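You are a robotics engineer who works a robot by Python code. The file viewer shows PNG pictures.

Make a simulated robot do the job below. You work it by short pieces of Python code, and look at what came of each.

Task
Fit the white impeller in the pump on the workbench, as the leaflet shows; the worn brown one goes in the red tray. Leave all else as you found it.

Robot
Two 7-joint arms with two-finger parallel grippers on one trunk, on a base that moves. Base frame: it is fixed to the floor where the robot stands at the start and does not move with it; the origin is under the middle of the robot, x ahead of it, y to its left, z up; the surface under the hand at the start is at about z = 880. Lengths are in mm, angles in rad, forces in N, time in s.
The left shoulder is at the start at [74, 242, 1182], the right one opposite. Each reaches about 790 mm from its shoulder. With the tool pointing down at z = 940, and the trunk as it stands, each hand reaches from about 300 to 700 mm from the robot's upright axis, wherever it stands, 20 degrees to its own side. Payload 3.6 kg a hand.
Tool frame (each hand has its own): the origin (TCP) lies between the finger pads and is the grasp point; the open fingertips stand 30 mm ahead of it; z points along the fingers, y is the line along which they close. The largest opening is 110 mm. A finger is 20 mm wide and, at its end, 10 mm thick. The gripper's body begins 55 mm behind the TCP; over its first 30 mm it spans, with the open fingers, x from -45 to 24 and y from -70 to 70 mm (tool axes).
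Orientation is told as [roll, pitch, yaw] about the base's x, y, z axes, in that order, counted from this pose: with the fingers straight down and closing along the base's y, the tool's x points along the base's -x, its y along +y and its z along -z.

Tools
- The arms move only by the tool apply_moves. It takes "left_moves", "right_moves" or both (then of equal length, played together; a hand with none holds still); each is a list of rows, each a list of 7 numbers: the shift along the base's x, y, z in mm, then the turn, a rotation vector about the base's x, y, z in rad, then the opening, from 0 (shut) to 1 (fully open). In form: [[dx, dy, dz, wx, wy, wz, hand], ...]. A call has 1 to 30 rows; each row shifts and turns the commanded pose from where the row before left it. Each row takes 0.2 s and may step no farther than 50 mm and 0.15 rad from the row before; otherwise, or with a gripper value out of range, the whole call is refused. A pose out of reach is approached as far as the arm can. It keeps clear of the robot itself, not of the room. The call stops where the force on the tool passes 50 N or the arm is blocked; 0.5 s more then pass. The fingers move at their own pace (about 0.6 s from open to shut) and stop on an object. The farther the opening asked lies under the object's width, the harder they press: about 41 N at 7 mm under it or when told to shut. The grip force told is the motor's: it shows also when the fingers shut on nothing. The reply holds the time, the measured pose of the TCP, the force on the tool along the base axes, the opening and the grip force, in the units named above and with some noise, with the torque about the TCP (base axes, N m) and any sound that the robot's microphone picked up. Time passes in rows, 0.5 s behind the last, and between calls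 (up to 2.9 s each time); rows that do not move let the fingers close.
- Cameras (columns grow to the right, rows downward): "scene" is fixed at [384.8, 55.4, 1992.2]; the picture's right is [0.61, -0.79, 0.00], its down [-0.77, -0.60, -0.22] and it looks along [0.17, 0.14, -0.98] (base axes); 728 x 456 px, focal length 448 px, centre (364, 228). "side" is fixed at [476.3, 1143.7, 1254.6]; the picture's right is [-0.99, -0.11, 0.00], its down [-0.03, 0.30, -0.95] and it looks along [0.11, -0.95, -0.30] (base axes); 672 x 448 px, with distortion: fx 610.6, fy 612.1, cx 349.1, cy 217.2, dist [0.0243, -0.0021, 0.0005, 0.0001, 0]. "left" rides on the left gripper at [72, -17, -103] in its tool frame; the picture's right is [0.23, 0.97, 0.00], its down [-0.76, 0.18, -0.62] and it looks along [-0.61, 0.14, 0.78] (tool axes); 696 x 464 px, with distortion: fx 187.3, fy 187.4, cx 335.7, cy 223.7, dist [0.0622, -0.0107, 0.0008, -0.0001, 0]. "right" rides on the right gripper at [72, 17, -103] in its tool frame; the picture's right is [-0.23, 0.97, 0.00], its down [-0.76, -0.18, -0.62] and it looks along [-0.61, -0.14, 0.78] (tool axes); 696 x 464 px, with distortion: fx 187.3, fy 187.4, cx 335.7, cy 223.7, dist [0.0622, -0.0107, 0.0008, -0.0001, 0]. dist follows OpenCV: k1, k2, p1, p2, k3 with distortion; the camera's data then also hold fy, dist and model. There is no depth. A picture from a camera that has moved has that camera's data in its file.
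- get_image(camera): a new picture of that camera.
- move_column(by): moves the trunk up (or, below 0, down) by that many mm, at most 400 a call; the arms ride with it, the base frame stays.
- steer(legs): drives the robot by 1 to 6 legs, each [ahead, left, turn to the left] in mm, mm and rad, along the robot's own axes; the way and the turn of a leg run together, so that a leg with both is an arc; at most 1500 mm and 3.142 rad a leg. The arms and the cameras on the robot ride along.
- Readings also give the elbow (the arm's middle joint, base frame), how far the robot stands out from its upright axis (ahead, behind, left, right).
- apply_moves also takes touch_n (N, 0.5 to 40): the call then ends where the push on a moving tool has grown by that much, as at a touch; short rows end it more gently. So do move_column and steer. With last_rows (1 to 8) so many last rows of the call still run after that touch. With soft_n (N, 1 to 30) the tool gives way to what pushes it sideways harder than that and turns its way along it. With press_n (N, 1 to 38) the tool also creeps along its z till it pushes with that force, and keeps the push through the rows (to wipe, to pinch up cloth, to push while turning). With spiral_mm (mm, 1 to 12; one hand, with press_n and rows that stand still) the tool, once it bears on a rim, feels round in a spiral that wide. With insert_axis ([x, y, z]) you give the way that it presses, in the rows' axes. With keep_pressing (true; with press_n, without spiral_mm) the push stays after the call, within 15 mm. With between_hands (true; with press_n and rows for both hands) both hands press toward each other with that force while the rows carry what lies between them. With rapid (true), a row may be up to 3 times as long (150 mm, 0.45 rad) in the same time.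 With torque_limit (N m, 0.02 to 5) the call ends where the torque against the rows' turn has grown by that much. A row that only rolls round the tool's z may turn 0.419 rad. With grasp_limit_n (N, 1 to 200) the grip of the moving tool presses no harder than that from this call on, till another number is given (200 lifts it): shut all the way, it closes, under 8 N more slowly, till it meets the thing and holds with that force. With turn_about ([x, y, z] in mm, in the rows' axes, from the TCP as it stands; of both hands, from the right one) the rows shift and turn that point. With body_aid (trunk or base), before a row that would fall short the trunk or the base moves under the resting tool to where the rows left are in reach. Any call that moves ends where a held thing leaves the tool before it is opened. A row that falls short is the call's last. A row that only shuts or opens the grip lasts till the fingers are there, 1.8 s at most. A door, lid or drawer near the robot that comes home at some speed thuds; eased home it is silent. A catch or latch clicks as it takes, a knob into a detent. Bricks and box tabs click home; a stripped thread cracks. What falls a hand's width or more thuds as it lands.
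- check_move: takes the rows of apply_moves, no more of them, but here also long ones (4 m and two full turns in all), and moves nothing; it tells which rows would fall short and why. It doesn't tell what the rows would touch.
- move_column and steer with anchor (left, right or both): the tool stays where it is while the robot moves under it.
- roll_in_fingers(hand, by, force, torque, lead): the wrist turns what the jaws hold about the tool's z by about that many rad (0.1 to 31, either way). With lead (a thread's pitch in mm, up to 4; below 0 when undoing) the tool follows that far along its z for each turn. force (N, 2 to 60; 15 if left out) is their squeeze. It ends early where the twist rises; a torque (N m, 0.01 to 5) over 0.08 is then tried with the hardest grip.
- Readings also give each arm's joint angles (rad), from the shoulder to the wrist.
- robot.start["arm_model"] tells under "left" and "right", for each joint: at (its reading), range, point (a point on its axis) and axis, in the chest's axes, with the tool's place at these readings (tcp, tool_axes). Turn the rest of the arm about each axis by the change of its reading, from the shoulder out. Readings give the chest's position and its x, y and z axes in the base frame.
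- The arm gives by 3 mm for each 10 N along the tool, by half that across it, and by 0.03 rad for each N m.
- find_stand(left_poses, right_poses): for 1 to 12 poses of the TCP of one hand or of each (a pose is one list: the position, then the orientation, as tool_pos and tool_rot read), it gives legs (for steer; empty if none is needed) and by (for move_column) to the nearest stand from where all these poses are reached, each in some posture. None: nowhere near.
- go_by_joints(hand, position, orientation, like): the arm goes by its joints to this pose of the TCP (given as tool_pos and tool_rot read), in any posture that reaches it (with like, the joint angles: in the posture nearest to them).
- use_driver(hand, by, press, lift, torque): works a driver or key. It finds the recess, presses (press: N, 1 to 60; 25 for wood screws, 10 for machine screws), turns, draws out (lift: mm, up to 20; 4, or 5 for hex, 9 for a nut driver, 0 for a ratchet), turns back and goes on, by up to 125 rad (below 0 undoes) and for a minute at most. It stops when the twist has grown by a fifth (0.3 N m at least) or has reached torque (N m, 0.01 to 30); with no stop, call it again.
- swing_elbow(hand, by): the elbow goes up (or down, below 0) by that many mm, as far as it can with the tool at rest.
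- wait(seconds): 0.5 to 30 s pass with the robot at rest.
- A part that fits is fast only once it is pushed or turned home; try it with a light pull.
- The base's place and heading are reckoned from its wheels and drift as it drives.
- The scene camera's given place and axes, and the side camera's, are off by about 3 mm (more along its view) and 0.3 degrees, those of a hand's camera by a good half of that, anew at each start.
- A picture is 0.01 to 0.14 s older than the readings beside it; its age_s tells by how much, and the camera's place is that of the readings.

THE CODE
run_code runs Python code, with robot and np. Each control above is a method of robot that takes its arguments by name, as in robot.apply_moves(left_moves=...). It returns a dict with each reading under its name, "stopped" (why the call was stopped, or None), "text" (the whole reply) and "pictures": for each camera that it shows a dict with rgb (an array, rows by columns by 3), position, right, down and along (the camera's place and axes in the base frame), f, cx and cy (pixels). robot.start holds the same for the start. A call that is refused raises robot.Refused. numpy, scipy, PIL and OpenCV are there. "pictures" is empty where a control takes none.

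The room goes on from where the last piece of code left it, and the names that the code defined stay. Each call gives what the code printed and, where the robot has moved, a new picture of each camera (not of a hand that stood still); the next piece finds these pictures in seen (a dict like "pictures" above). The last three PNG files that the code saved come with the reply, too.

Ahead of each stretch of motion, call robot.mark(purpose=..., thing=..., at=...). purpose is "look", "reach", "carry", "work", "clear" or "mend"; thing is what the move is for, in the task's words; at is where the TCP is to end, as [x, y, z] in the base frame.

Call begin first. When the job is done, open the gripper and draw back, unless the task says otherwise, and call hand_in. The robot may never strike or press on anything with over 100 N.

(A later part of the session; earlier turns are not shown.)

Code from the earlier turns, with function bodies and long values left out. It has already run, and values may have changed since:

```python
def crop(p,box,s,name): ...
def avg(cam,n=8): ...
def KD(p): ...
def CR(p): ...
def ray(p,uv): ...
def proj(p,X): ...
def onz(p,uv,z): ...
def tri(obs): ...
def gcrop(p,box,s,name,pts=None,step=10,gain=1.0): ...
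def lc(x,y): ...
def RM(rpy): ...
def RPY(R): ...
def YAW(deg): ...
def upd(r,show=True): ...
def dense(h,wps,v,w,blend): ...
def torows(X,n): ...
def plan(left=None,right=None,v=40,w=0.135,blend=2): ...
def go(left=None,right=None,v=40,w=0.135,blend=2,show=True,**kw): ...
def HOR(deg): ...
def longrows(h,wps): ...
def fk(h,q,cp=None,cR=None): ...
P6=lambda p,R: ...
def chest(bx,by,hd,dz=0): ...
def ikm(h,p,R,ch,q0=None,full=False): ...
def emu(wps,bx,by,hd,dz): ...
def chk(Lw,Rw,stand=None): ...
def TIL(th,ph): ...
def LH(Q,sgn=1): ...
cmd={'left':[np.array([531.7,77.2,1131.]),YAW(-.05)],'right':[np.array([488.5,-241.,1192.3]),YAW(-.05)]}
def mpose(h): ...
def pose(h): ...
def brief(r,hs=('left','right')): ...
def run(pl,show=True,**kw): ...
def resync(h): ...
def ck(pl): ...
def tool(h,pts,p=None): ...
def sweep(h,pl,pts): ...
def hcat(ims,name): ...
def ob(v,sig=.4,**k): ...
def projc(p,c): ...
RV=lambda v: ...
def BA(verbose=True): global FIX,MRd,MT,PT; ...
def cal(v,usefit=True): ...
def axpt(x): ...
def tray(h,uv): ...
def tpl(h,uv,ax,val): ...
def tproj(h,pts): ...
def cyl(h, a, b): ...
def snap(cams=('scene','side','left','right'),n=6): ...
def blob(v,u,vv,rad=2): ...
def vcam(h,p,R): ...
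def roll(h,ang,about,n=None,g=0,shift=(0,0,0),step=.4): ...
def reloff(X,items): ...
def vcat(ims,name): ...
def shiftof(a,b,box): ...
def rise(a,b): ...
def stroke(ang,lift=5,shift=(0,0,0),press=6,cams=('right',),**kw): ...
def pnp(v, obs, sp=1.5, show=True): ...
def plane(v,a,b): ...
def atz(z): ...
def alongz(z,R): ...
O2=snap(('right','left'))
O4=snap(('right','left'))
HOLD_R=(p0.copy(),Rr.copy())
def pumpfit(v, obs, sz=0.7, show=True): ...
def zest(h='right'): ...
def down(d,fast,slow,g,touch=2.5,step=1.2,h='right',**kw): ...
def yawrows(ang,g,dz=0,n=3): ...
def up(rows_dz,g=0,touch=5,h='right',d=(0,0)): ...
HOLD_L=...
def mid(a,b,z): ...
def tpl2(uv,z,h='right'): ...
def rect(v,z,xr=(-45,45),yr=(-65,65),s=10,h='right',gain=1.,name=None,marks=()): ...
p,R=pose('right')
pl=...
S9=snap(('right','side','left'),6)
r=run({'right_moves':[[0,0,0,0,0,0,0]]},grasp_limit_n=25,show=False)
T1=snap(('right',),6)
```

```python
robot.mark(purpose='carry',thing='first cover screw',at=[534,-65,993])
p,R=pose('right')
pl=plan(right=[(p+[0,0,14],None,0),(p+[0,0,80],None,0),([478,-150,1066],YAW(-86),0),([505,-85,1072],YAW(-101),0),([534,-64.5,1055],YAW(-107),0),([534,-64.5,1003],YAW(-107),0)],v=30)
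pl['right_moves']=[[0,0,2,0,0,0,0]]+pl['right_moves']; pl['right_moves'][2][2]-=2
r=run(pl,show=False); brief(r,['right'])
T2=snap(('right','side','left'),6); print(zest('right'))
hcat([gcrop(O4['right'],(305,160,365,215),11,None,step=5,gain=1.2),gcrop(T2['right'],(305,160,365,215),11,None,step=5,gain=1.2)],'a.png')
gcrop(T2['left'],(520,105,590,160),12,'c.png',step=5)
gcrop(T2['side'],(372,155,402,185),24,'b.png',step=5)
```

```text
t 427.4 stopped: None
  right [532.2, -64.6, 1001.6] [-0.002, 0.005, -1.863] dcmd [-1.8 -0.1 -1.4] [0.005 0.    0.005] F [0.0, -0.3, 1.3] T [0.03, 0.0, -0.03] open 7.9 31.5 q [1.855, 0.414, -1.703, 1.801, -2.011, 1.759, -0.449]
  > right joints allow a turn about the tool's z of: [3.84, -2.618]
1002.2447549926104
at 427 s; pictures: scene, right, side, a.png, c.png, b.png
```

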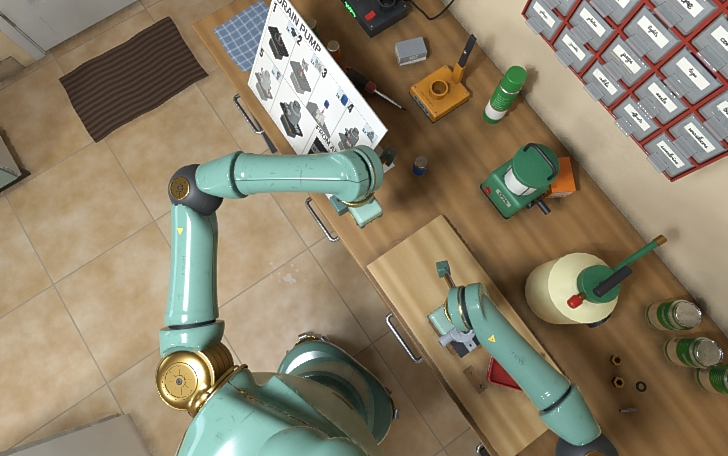

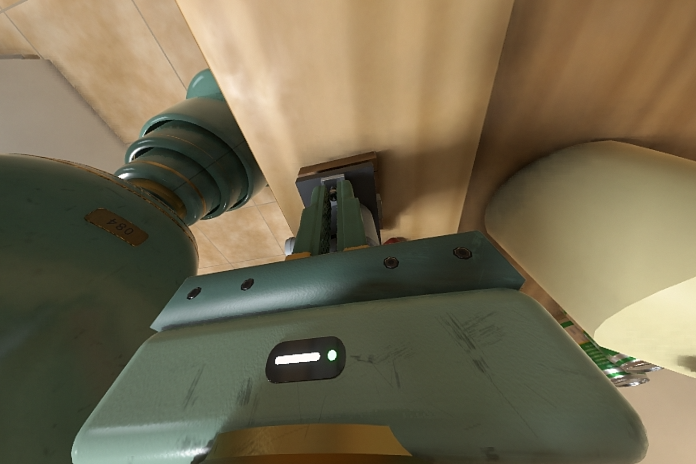

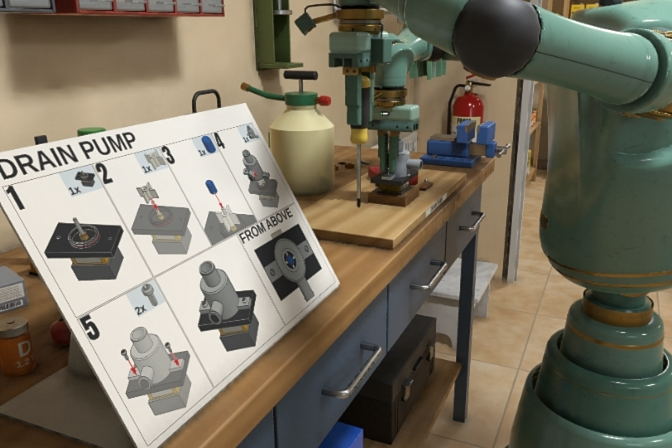

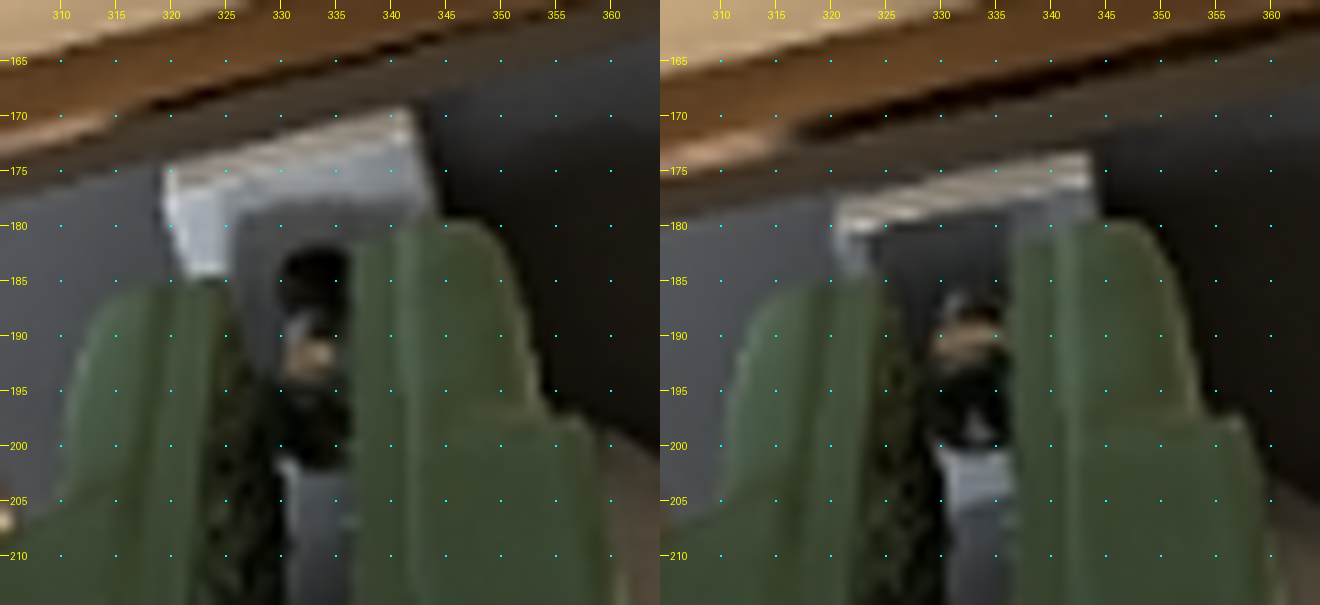

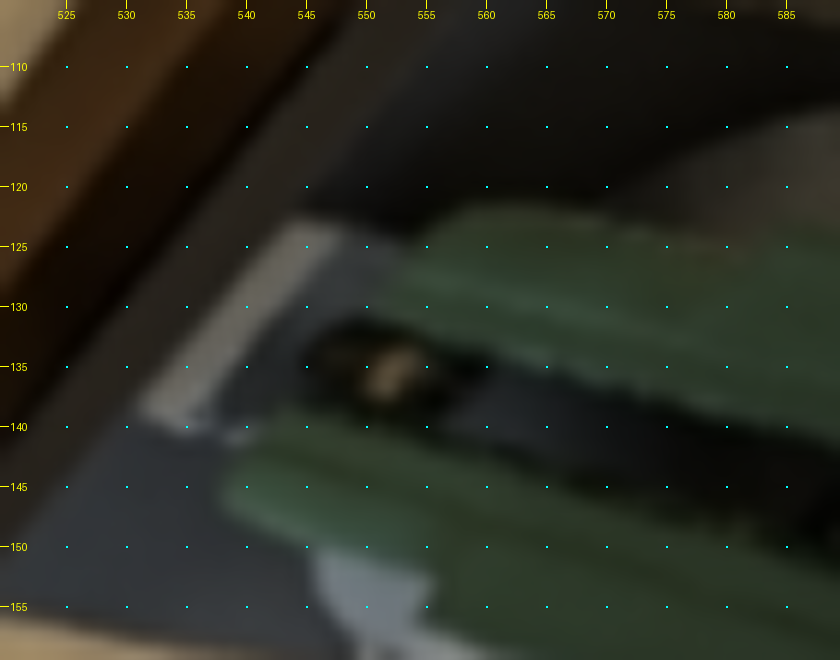

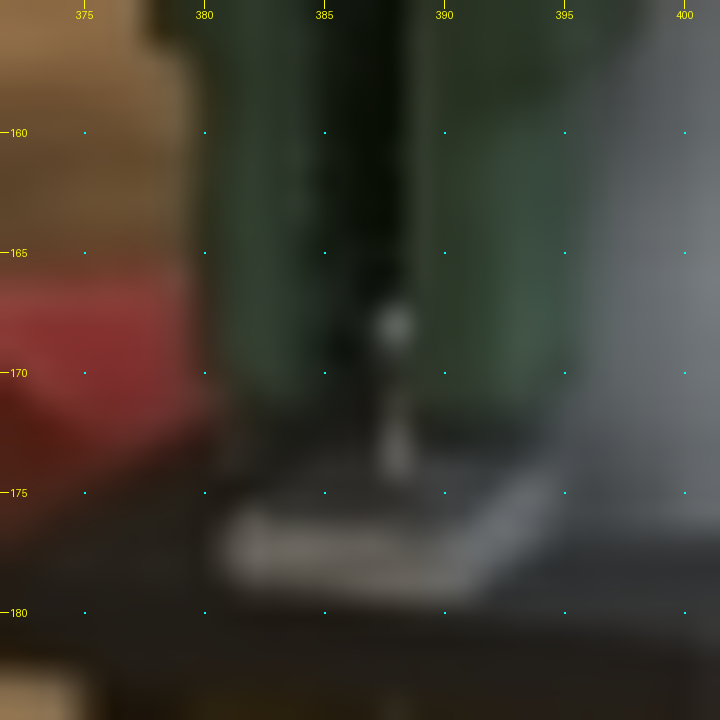

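```python
print(tpl2((333.3,185),45.4).round(2),tpl2((333.5,197),27).round(2))
print(tpl2((333.55,188.35),41.2).round(2),tpl2((333,195),27.5).round(2))
T2=snap(('right','side','left'),16)
vl=cal(S9['left']); HLp=onz(vl,(547.3,133.3),961); print(HLp)
HLp=np.array(HLp).ravel()
pts=np.array([HLp+[0,0,z] for z in (0,4,12,15.5)])
hcat([gcrop(cal(S9['left']),(535,120,570,150),18,None,step=5,pts=pts),gcrop(cal(T2['left']),(535,120,570,150),18,None,step=5,pts=pts,gain=4)],'c.png')
hcat([rect(O4['right'],45.4,(-20,20),(-15,15),20,gain=2.5),rect(T2['right'],41.2,(-20,20),(-15,15),20,gain=2.5)],'a.png')
hcat([gcrop(S9['side'],(376,162,398,184),28,None,step=5,gain=1.5),gcrop(T2['side'],(376,162,398,184),28,None,step=5,gain=2.5)],'b.png')
```

```text
[ 0.13 -0.1  45.4 ] [-9.8e-01 -1.0e-02  2.7e+01]
[-0.89 -0.08 41.2 ] [ 0.59 -0.04 27.5 ]
[532.45957522 -63.94896925 961.        ]
at 427 s; pictures: c.png, a.png, b.png
```

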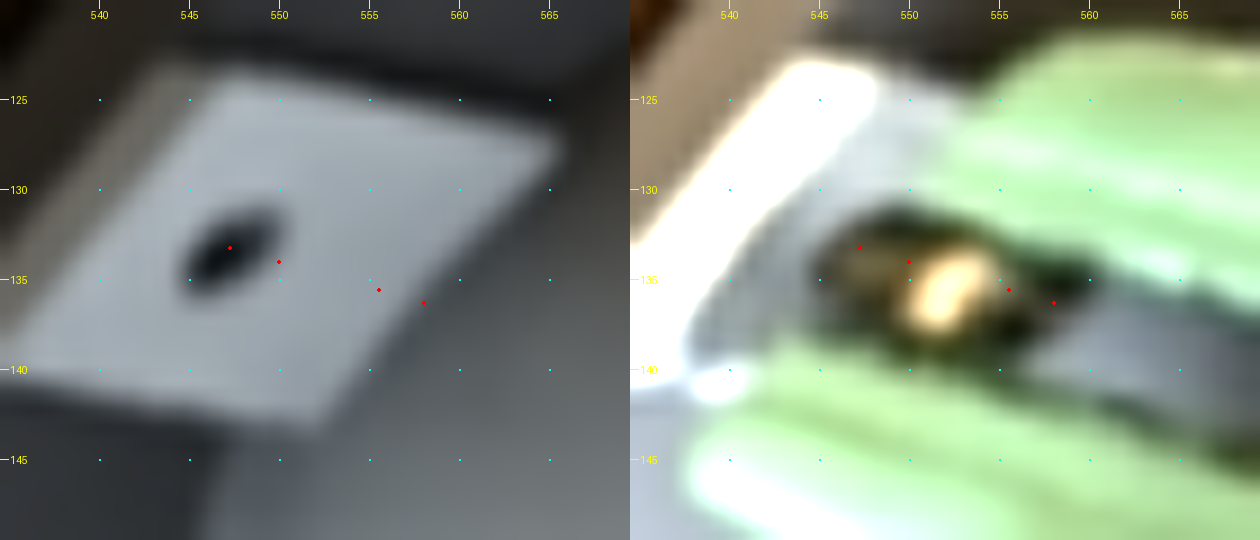

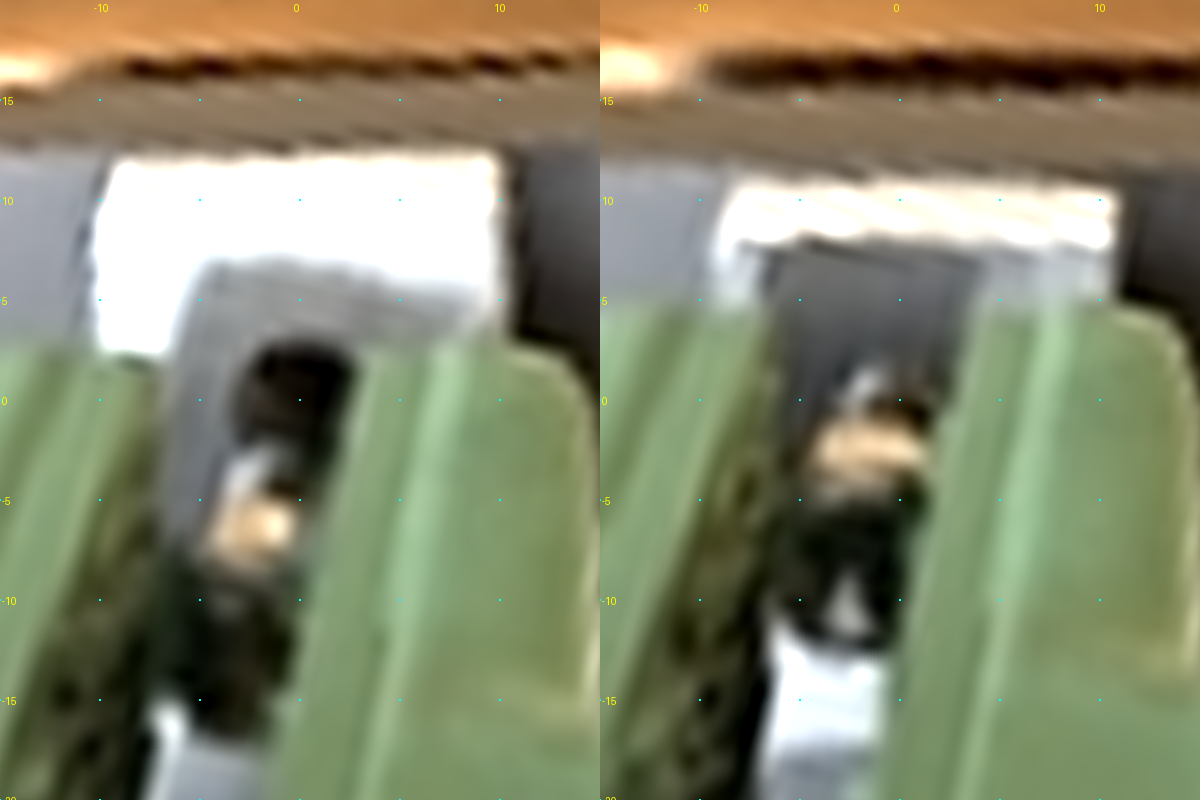

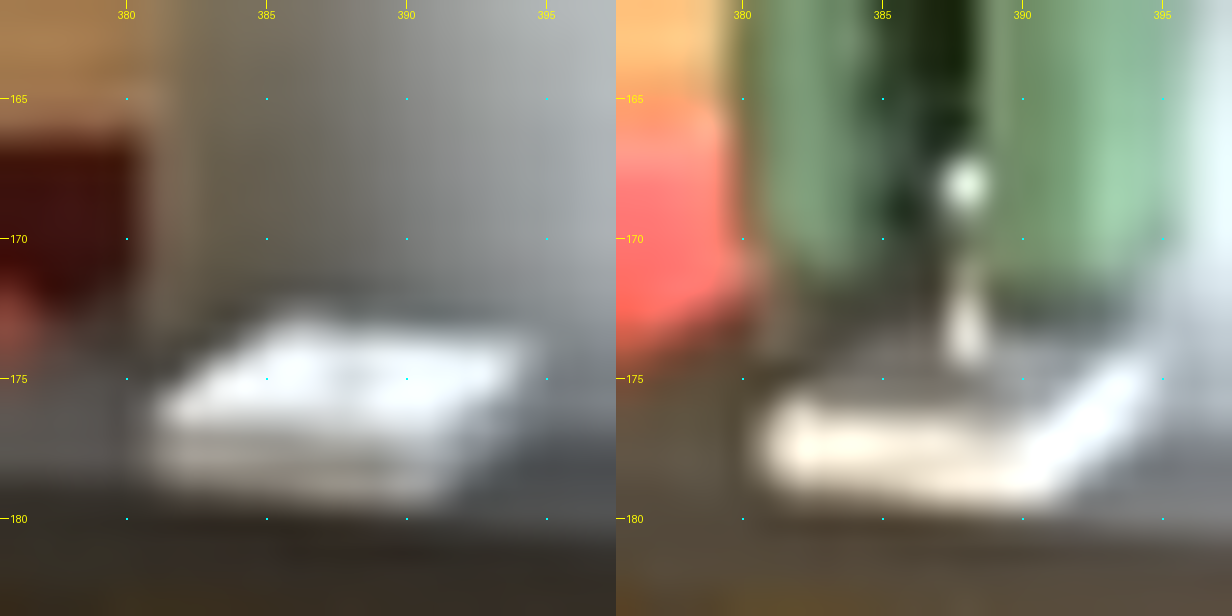

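```python
cmd['right'][0][2]-=.6
rows=[[-.43,-2.8,-.5,0,0,0,0],[0,0,-1.5,0,0,0,0],[0,0,-1.5,0,0,0,0],[0,0,-1.5,0,0,0,0]]+[[0,0,-1,0,0,0,0]]*5
r=run({'right_moves':rows},touch_n=2.5,show=False)
if r['stopped']: cmd['right'][0][2]=zest('right')-.3*max(0,r['right_ft_force'][2])
brief(r,['right']); print(cmd['right'][0],zest('right'))
T3=snap(('right','side','left'),12)
hcat([gcrop(cal(T2['left']),(535,120,570,150),18,None,step=5,pts=pts,gain=4),gcrop(cal(T3['left']),(535,120,570,150),18,None,step=5,pts=pts,gain=4)],'c.png')
hcat([rect(O2['right'],32,(-20,20),(-15,15),20,gain=2.5),rect(T3['right'],32,(-20,20),(-15,15),20,gain=2.5)],'a.png')
hcat([gcrop(O2['side'],(376,162,398,184),28,None,step=5,gain=2.5),gcrop(T3['side'],(376,162,398,184),28,None,step=5,gain=2.5)],'b.png')
```

```text
t 430.0 stopped: stopped in row 9 (right hand): the force on the tool changed by as much as was asked; the commanded pose now lies on the row's line, as far along as the tool got
  right [534.3, -67.5, 993.0] [-0.002, 0.008, -1.865] dcmd [ 0.7 -0.2  0.2] [ 0.008 -0.     0.003] F [0.8, 0.7, 0.0] T [0.02, -0.01, 0.01] open 7.9 30.9 q [1.838, 0.421, -1.712, 1.803, -2.023, 1.742, -0.445]
  > right joints allow a turn about the tool's z of: [3.84, -2.618]
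  > stopped in row 9 (right hand): the force on the tool changed by as much as was asked; the commanded pose now lies on the row's line, as far along as the tool got
[533.57       -67.3        992.81050828] 992.8105082762817
Traceback (most recent call last):
  File "code103", line 9, in <module>
    hcat([gcrop(O2['side'],(376,162,398,184),28,None,step=5,gain=2.5),gcrop(T3['side'],(376,162,398,184),28,None,step=5,gain=2.5)],'b.png')
                ~~^^^^^^^^
KeyError: 'side'
at 430 s; pictures: scene, right, side, c.png, a.png
```

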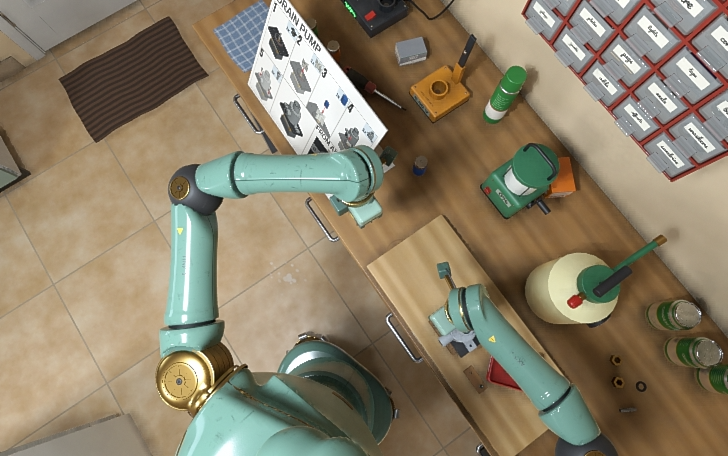

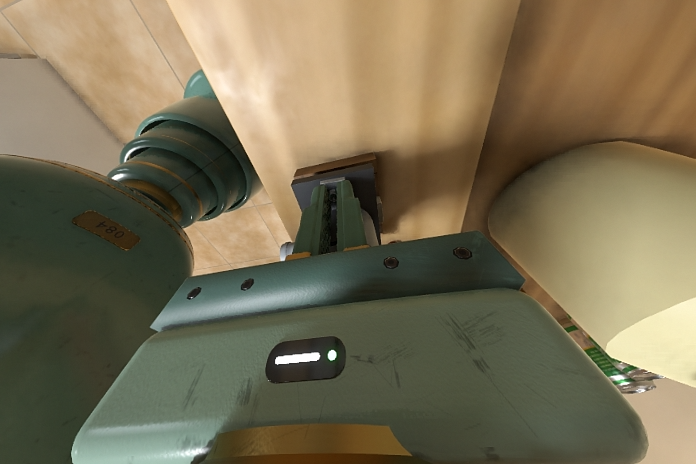

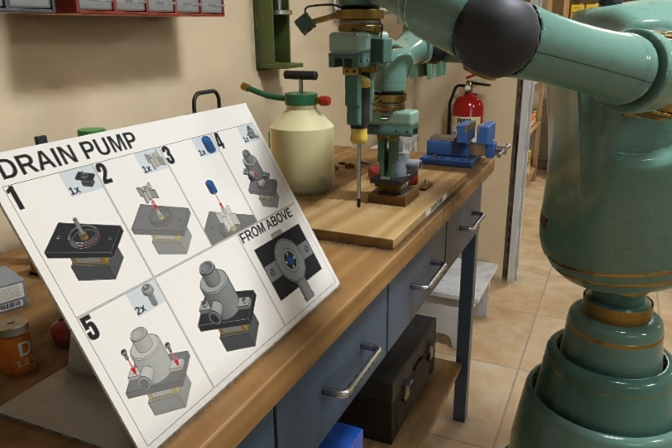

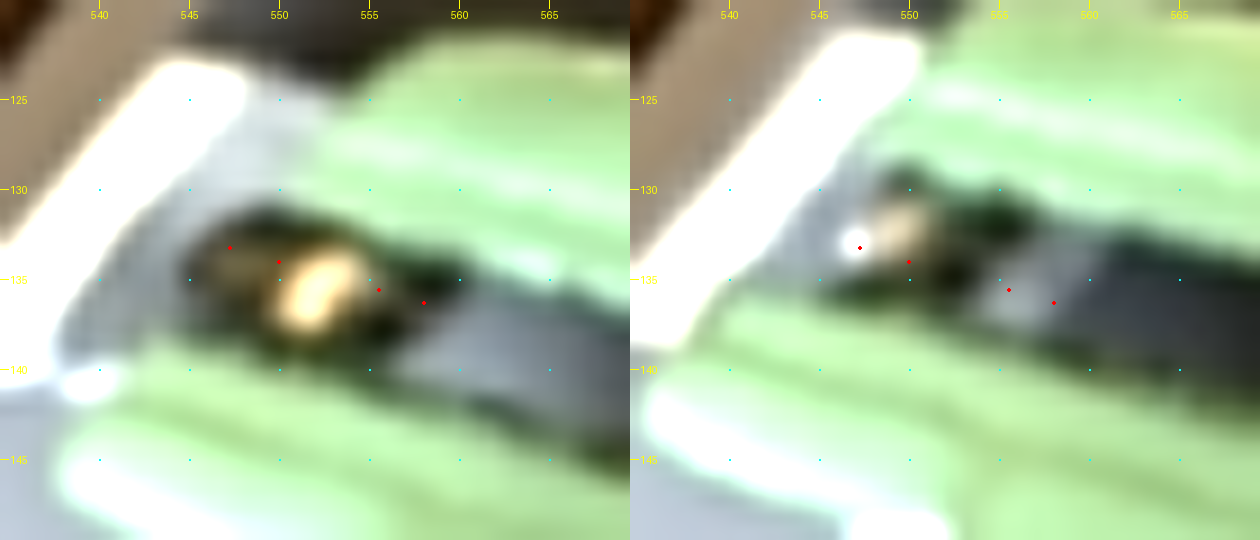

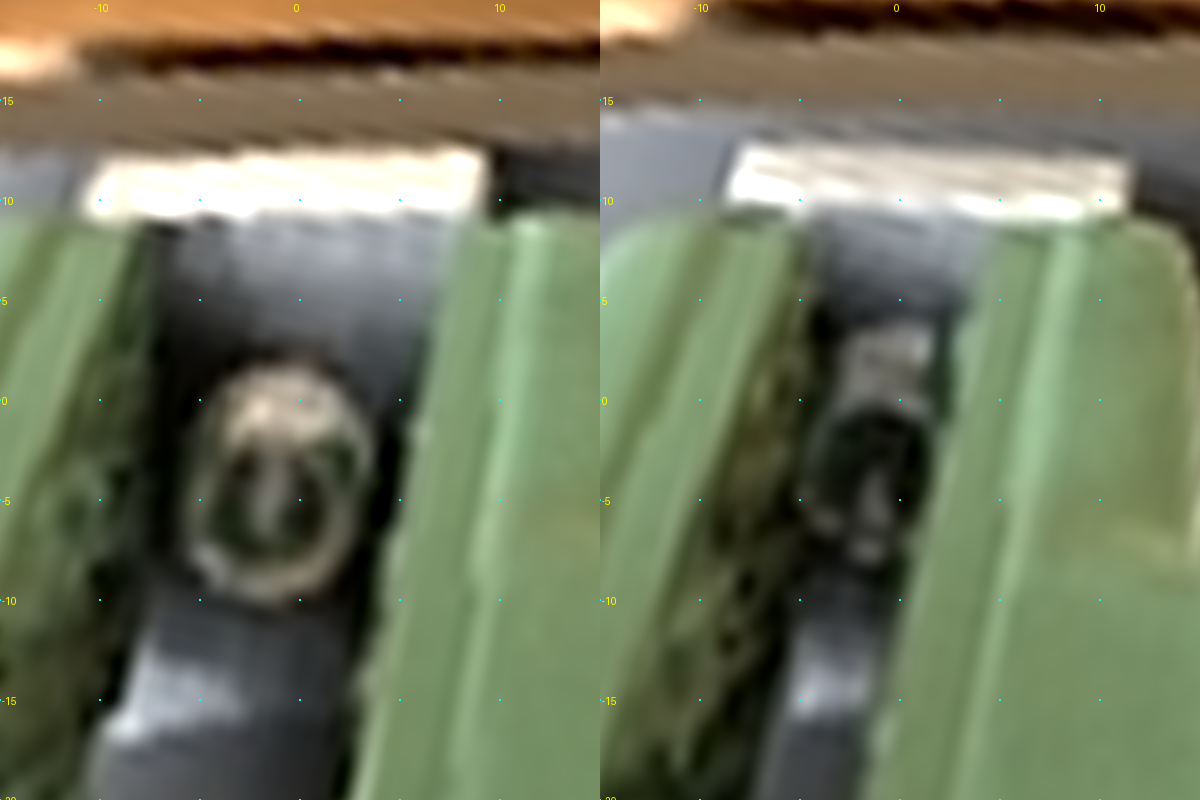

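```python
hcat([gcrop(T2['left'],(490,85,600,195),7,None,gain=2.5),gcrop(T3['left'],(490,85,600,195),7,None,gain=2.5)],'c.png')
vcat([rect(T2['right'],47.2,(-10,30),(-45,45),14,gain=2.5),rect(T3['right'],37.8,(-10,30),(-45,45),14,gain=2.5)],'a.png')
hcat([gcrop(T2['side'],(365,140,425,195),12,None,step=5,gain=2),gcrop(T3['side'],(365,140,425,195),12,None,step=5,gain=2)],'b.png')
```

```text
at 430 s; pictures: c.png, a.png, b.png
```

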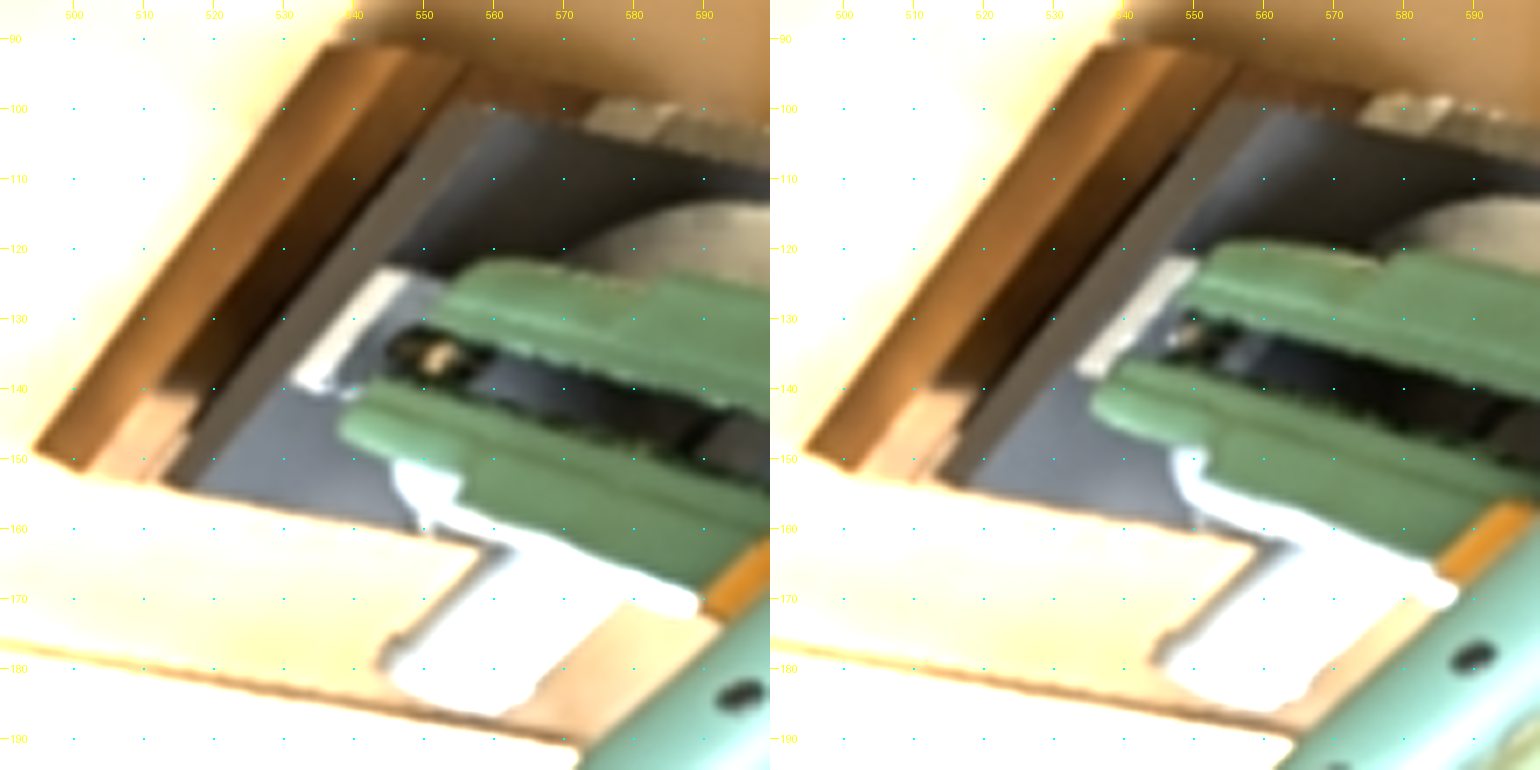

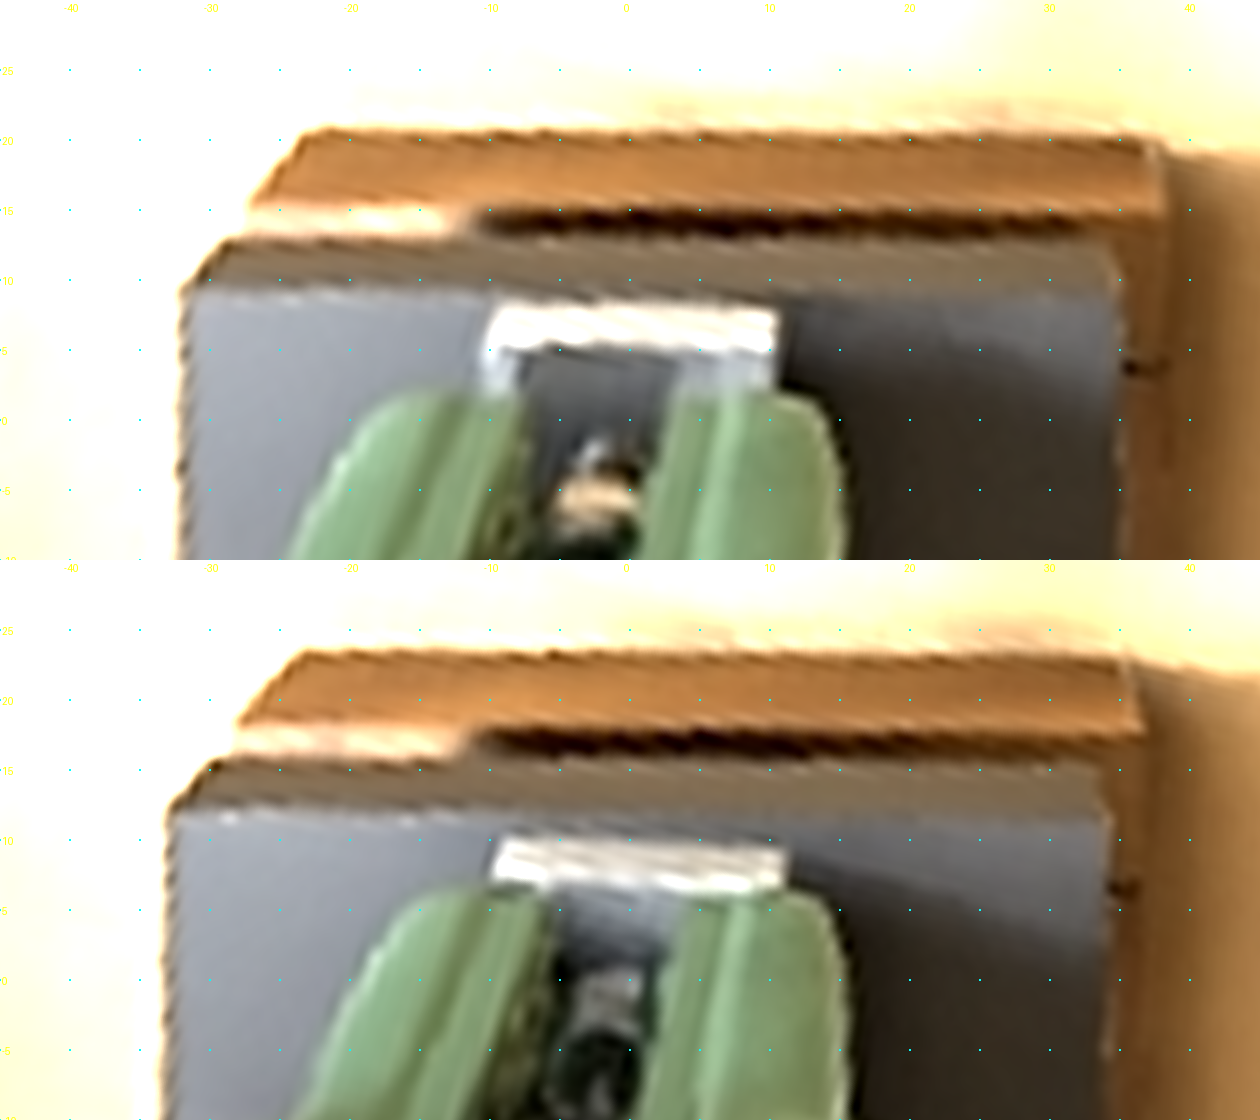

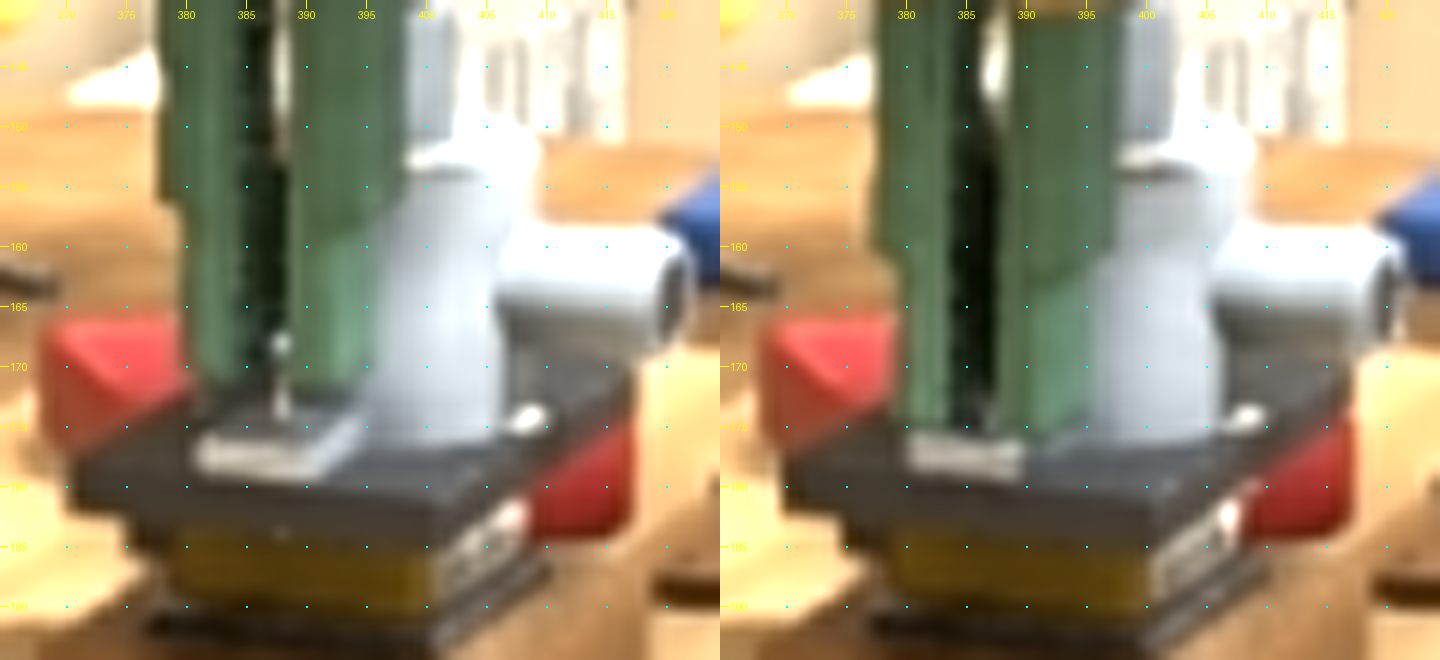

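```python
robot.mark(purpose='mend',thing='pump cover',at=[534,-65.4,994])
OUT=np.array([.29,.957,0]); BK=np.array([.957,-.29,0])
def rw(d,g=0,w=0): return [float(d[0]),float(d[1]),float(d[2]),0,0,float(w),g]
Z=np.array([0,0,1.])
r=run({'right_moves':[rw(Z*1.2),rw(OUT*.95),rw(OUT*.95)]},touch_n=3,show=False); brief(r,['right'])
T4=snap(('right','side','left'),12); print(zest('right'))
hcat([gcrop(T2['left'],(490,85,600,195),7,None,gain=2.5),gcrop(T4['left'],(490,85,600,195),7,None,gain=2.5)],'c.png')
vcat([rect(T3['right'],37.8,(-10,30),(-45,45),14,gain=2.5),rect(T4['right'],39,(-10,30),(-45,45),14,gain=2.5)],'a.png')
```

```text
t 431.1 stopped: stopped in row 3 (right hand): the force on the tool changed by as much as was asked; the commanded pose now lies on the row's line, as far along as the tool got
  right [534.4, -67.7, 992.7] [-0.002, 0.008, -1.865] dcmd [ 0.3 -2.2 -1.3] [ 0.008 -0.     0.003] F [1.3, 1.2, -0.2] T [0.03, -0.01, 0.0] open 7.9 30.4 q [1.84, 0.422, -1.712, 1.805, -2.021, 1.744, -0.445]
  > right joints allow a turn about the tool's z of: [3.84, -2.618]
  > stopped in row 3 (right hand): the force on the tool changed by as much as was asked; the commanded pose now lies on the row's line, as far along as the tool got
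993.7105638108056
at 431 s; pictures: scene, side, c.png, a.png
```

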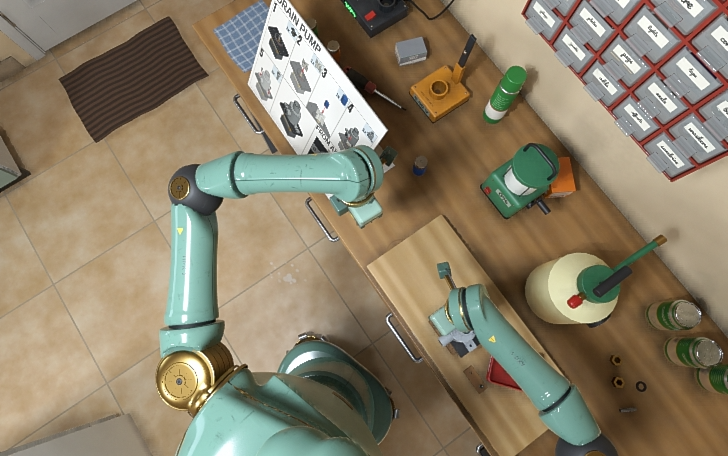

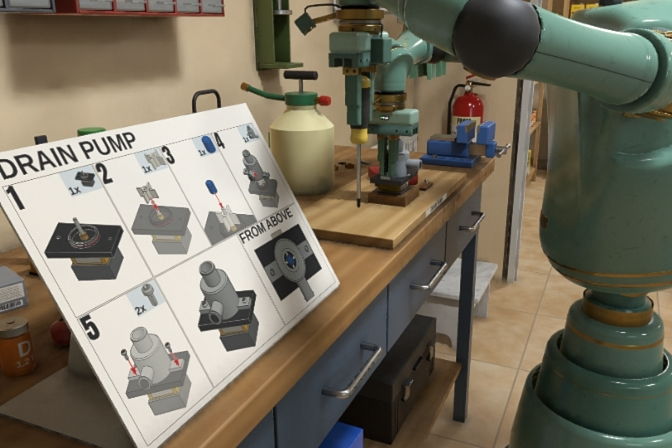

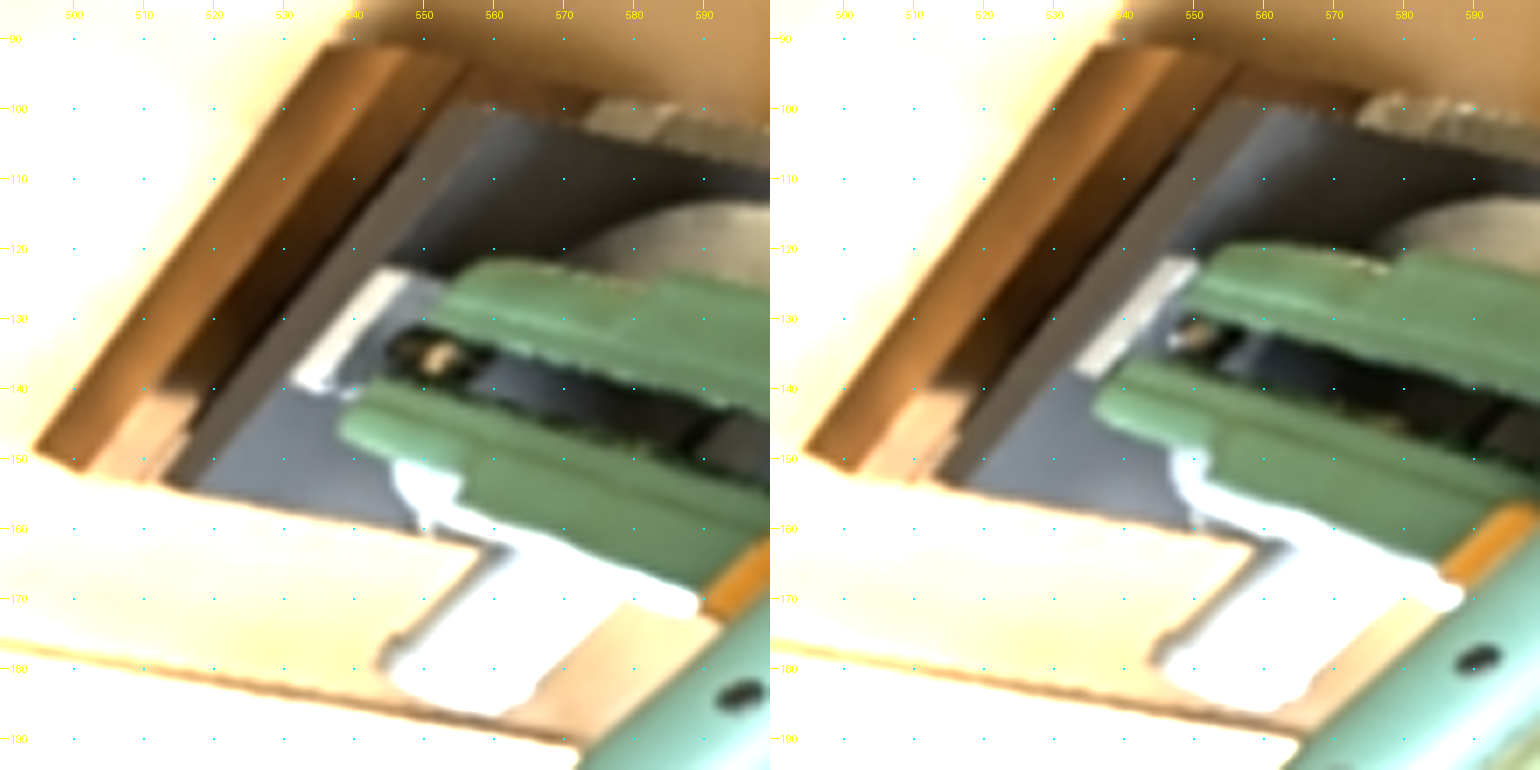

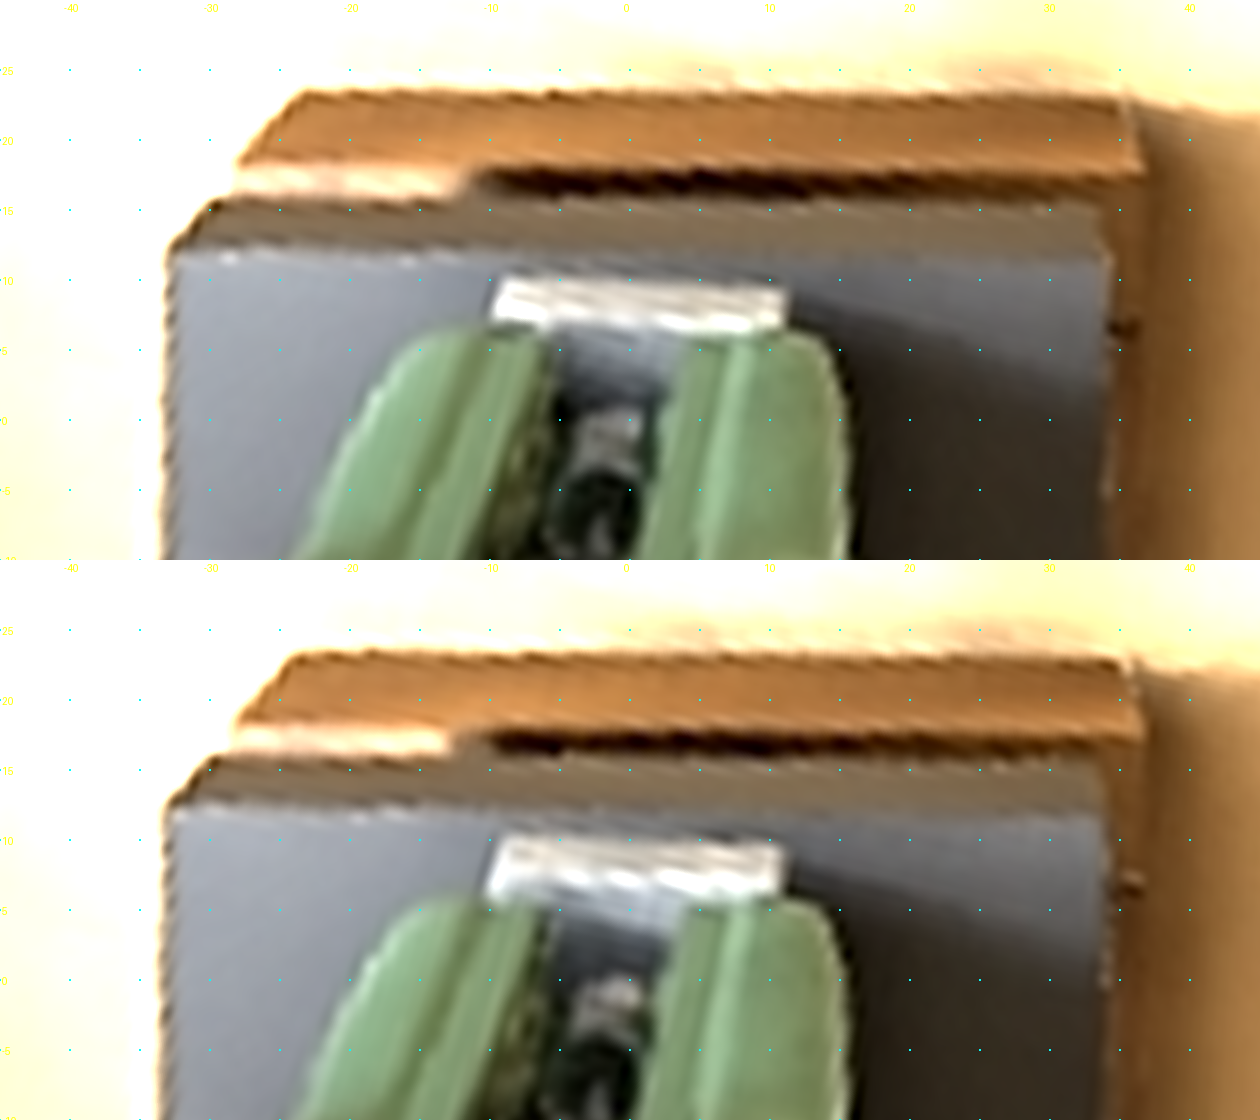

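```python
r=robot.wait(seconds=1); upd(r,False); print([l for l in r['text'].split('\n') if 'right' in l and ('force' in l or 'torque' in l or 'pos' in l)])
cmd['right'][0]=np.array([533.6,-67.3,993.8])
r=run({'right_moves':[rw(OUT*.6),rw(OUT*.6),rw(Z*0),rw(Z*0),rw(Z*0)]},show=False); brief(r,['right'])
T5=snap(('right','side','left'),12); print(zest('right'))
hcat([gcrop(T2['left'],(490,85,600,195),7,None,gain=2.5),gcrop(T5['left'],(490,85,600,195),7,None,gain=2.5)],'c.png')
vcat([rect(T4['right'],39,(-10,30),(-45,45),14,gain=2.5),rect(T5['right'],39,(-10,30),(-45,45),14,gain=2.5)],'a.png')
```

```text
['right_tool_pos: [534.4, -67.7, 993.2]', 'right_ft_force: [2.0, 2.1, 0.4]', 'right_mean force: [0.4, 1.83, -0.29]', 'right_torque: [0.05, -0.02, -0.01]', 'right_grip_force: 30.6']
t 433.2 stopped: None
  right [534.4, -66.3, 993.7] [-0.002, 0.007, -1.863] dcmd [ 0.5 -0.1 -0.1] [ 0.007 -0.     0.005] F [0.1, 0.0, -0.3] T [0.02, -0.02, 0.0] open 7.9 31.2 q [1.841, 0.419, -1.712, 1.801, -2.021, 1.745, -0.447]
  > left_mean force: [0.01, -0.12, -0.84]
  > right_mean force: [-0.11, 0.19, -0.07]
  > right joints allow a turn about the tool's z of: [3.84, -2.618]
994.2898438277916
at 433 s; pictures: scene, side, c.png, a.png
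```

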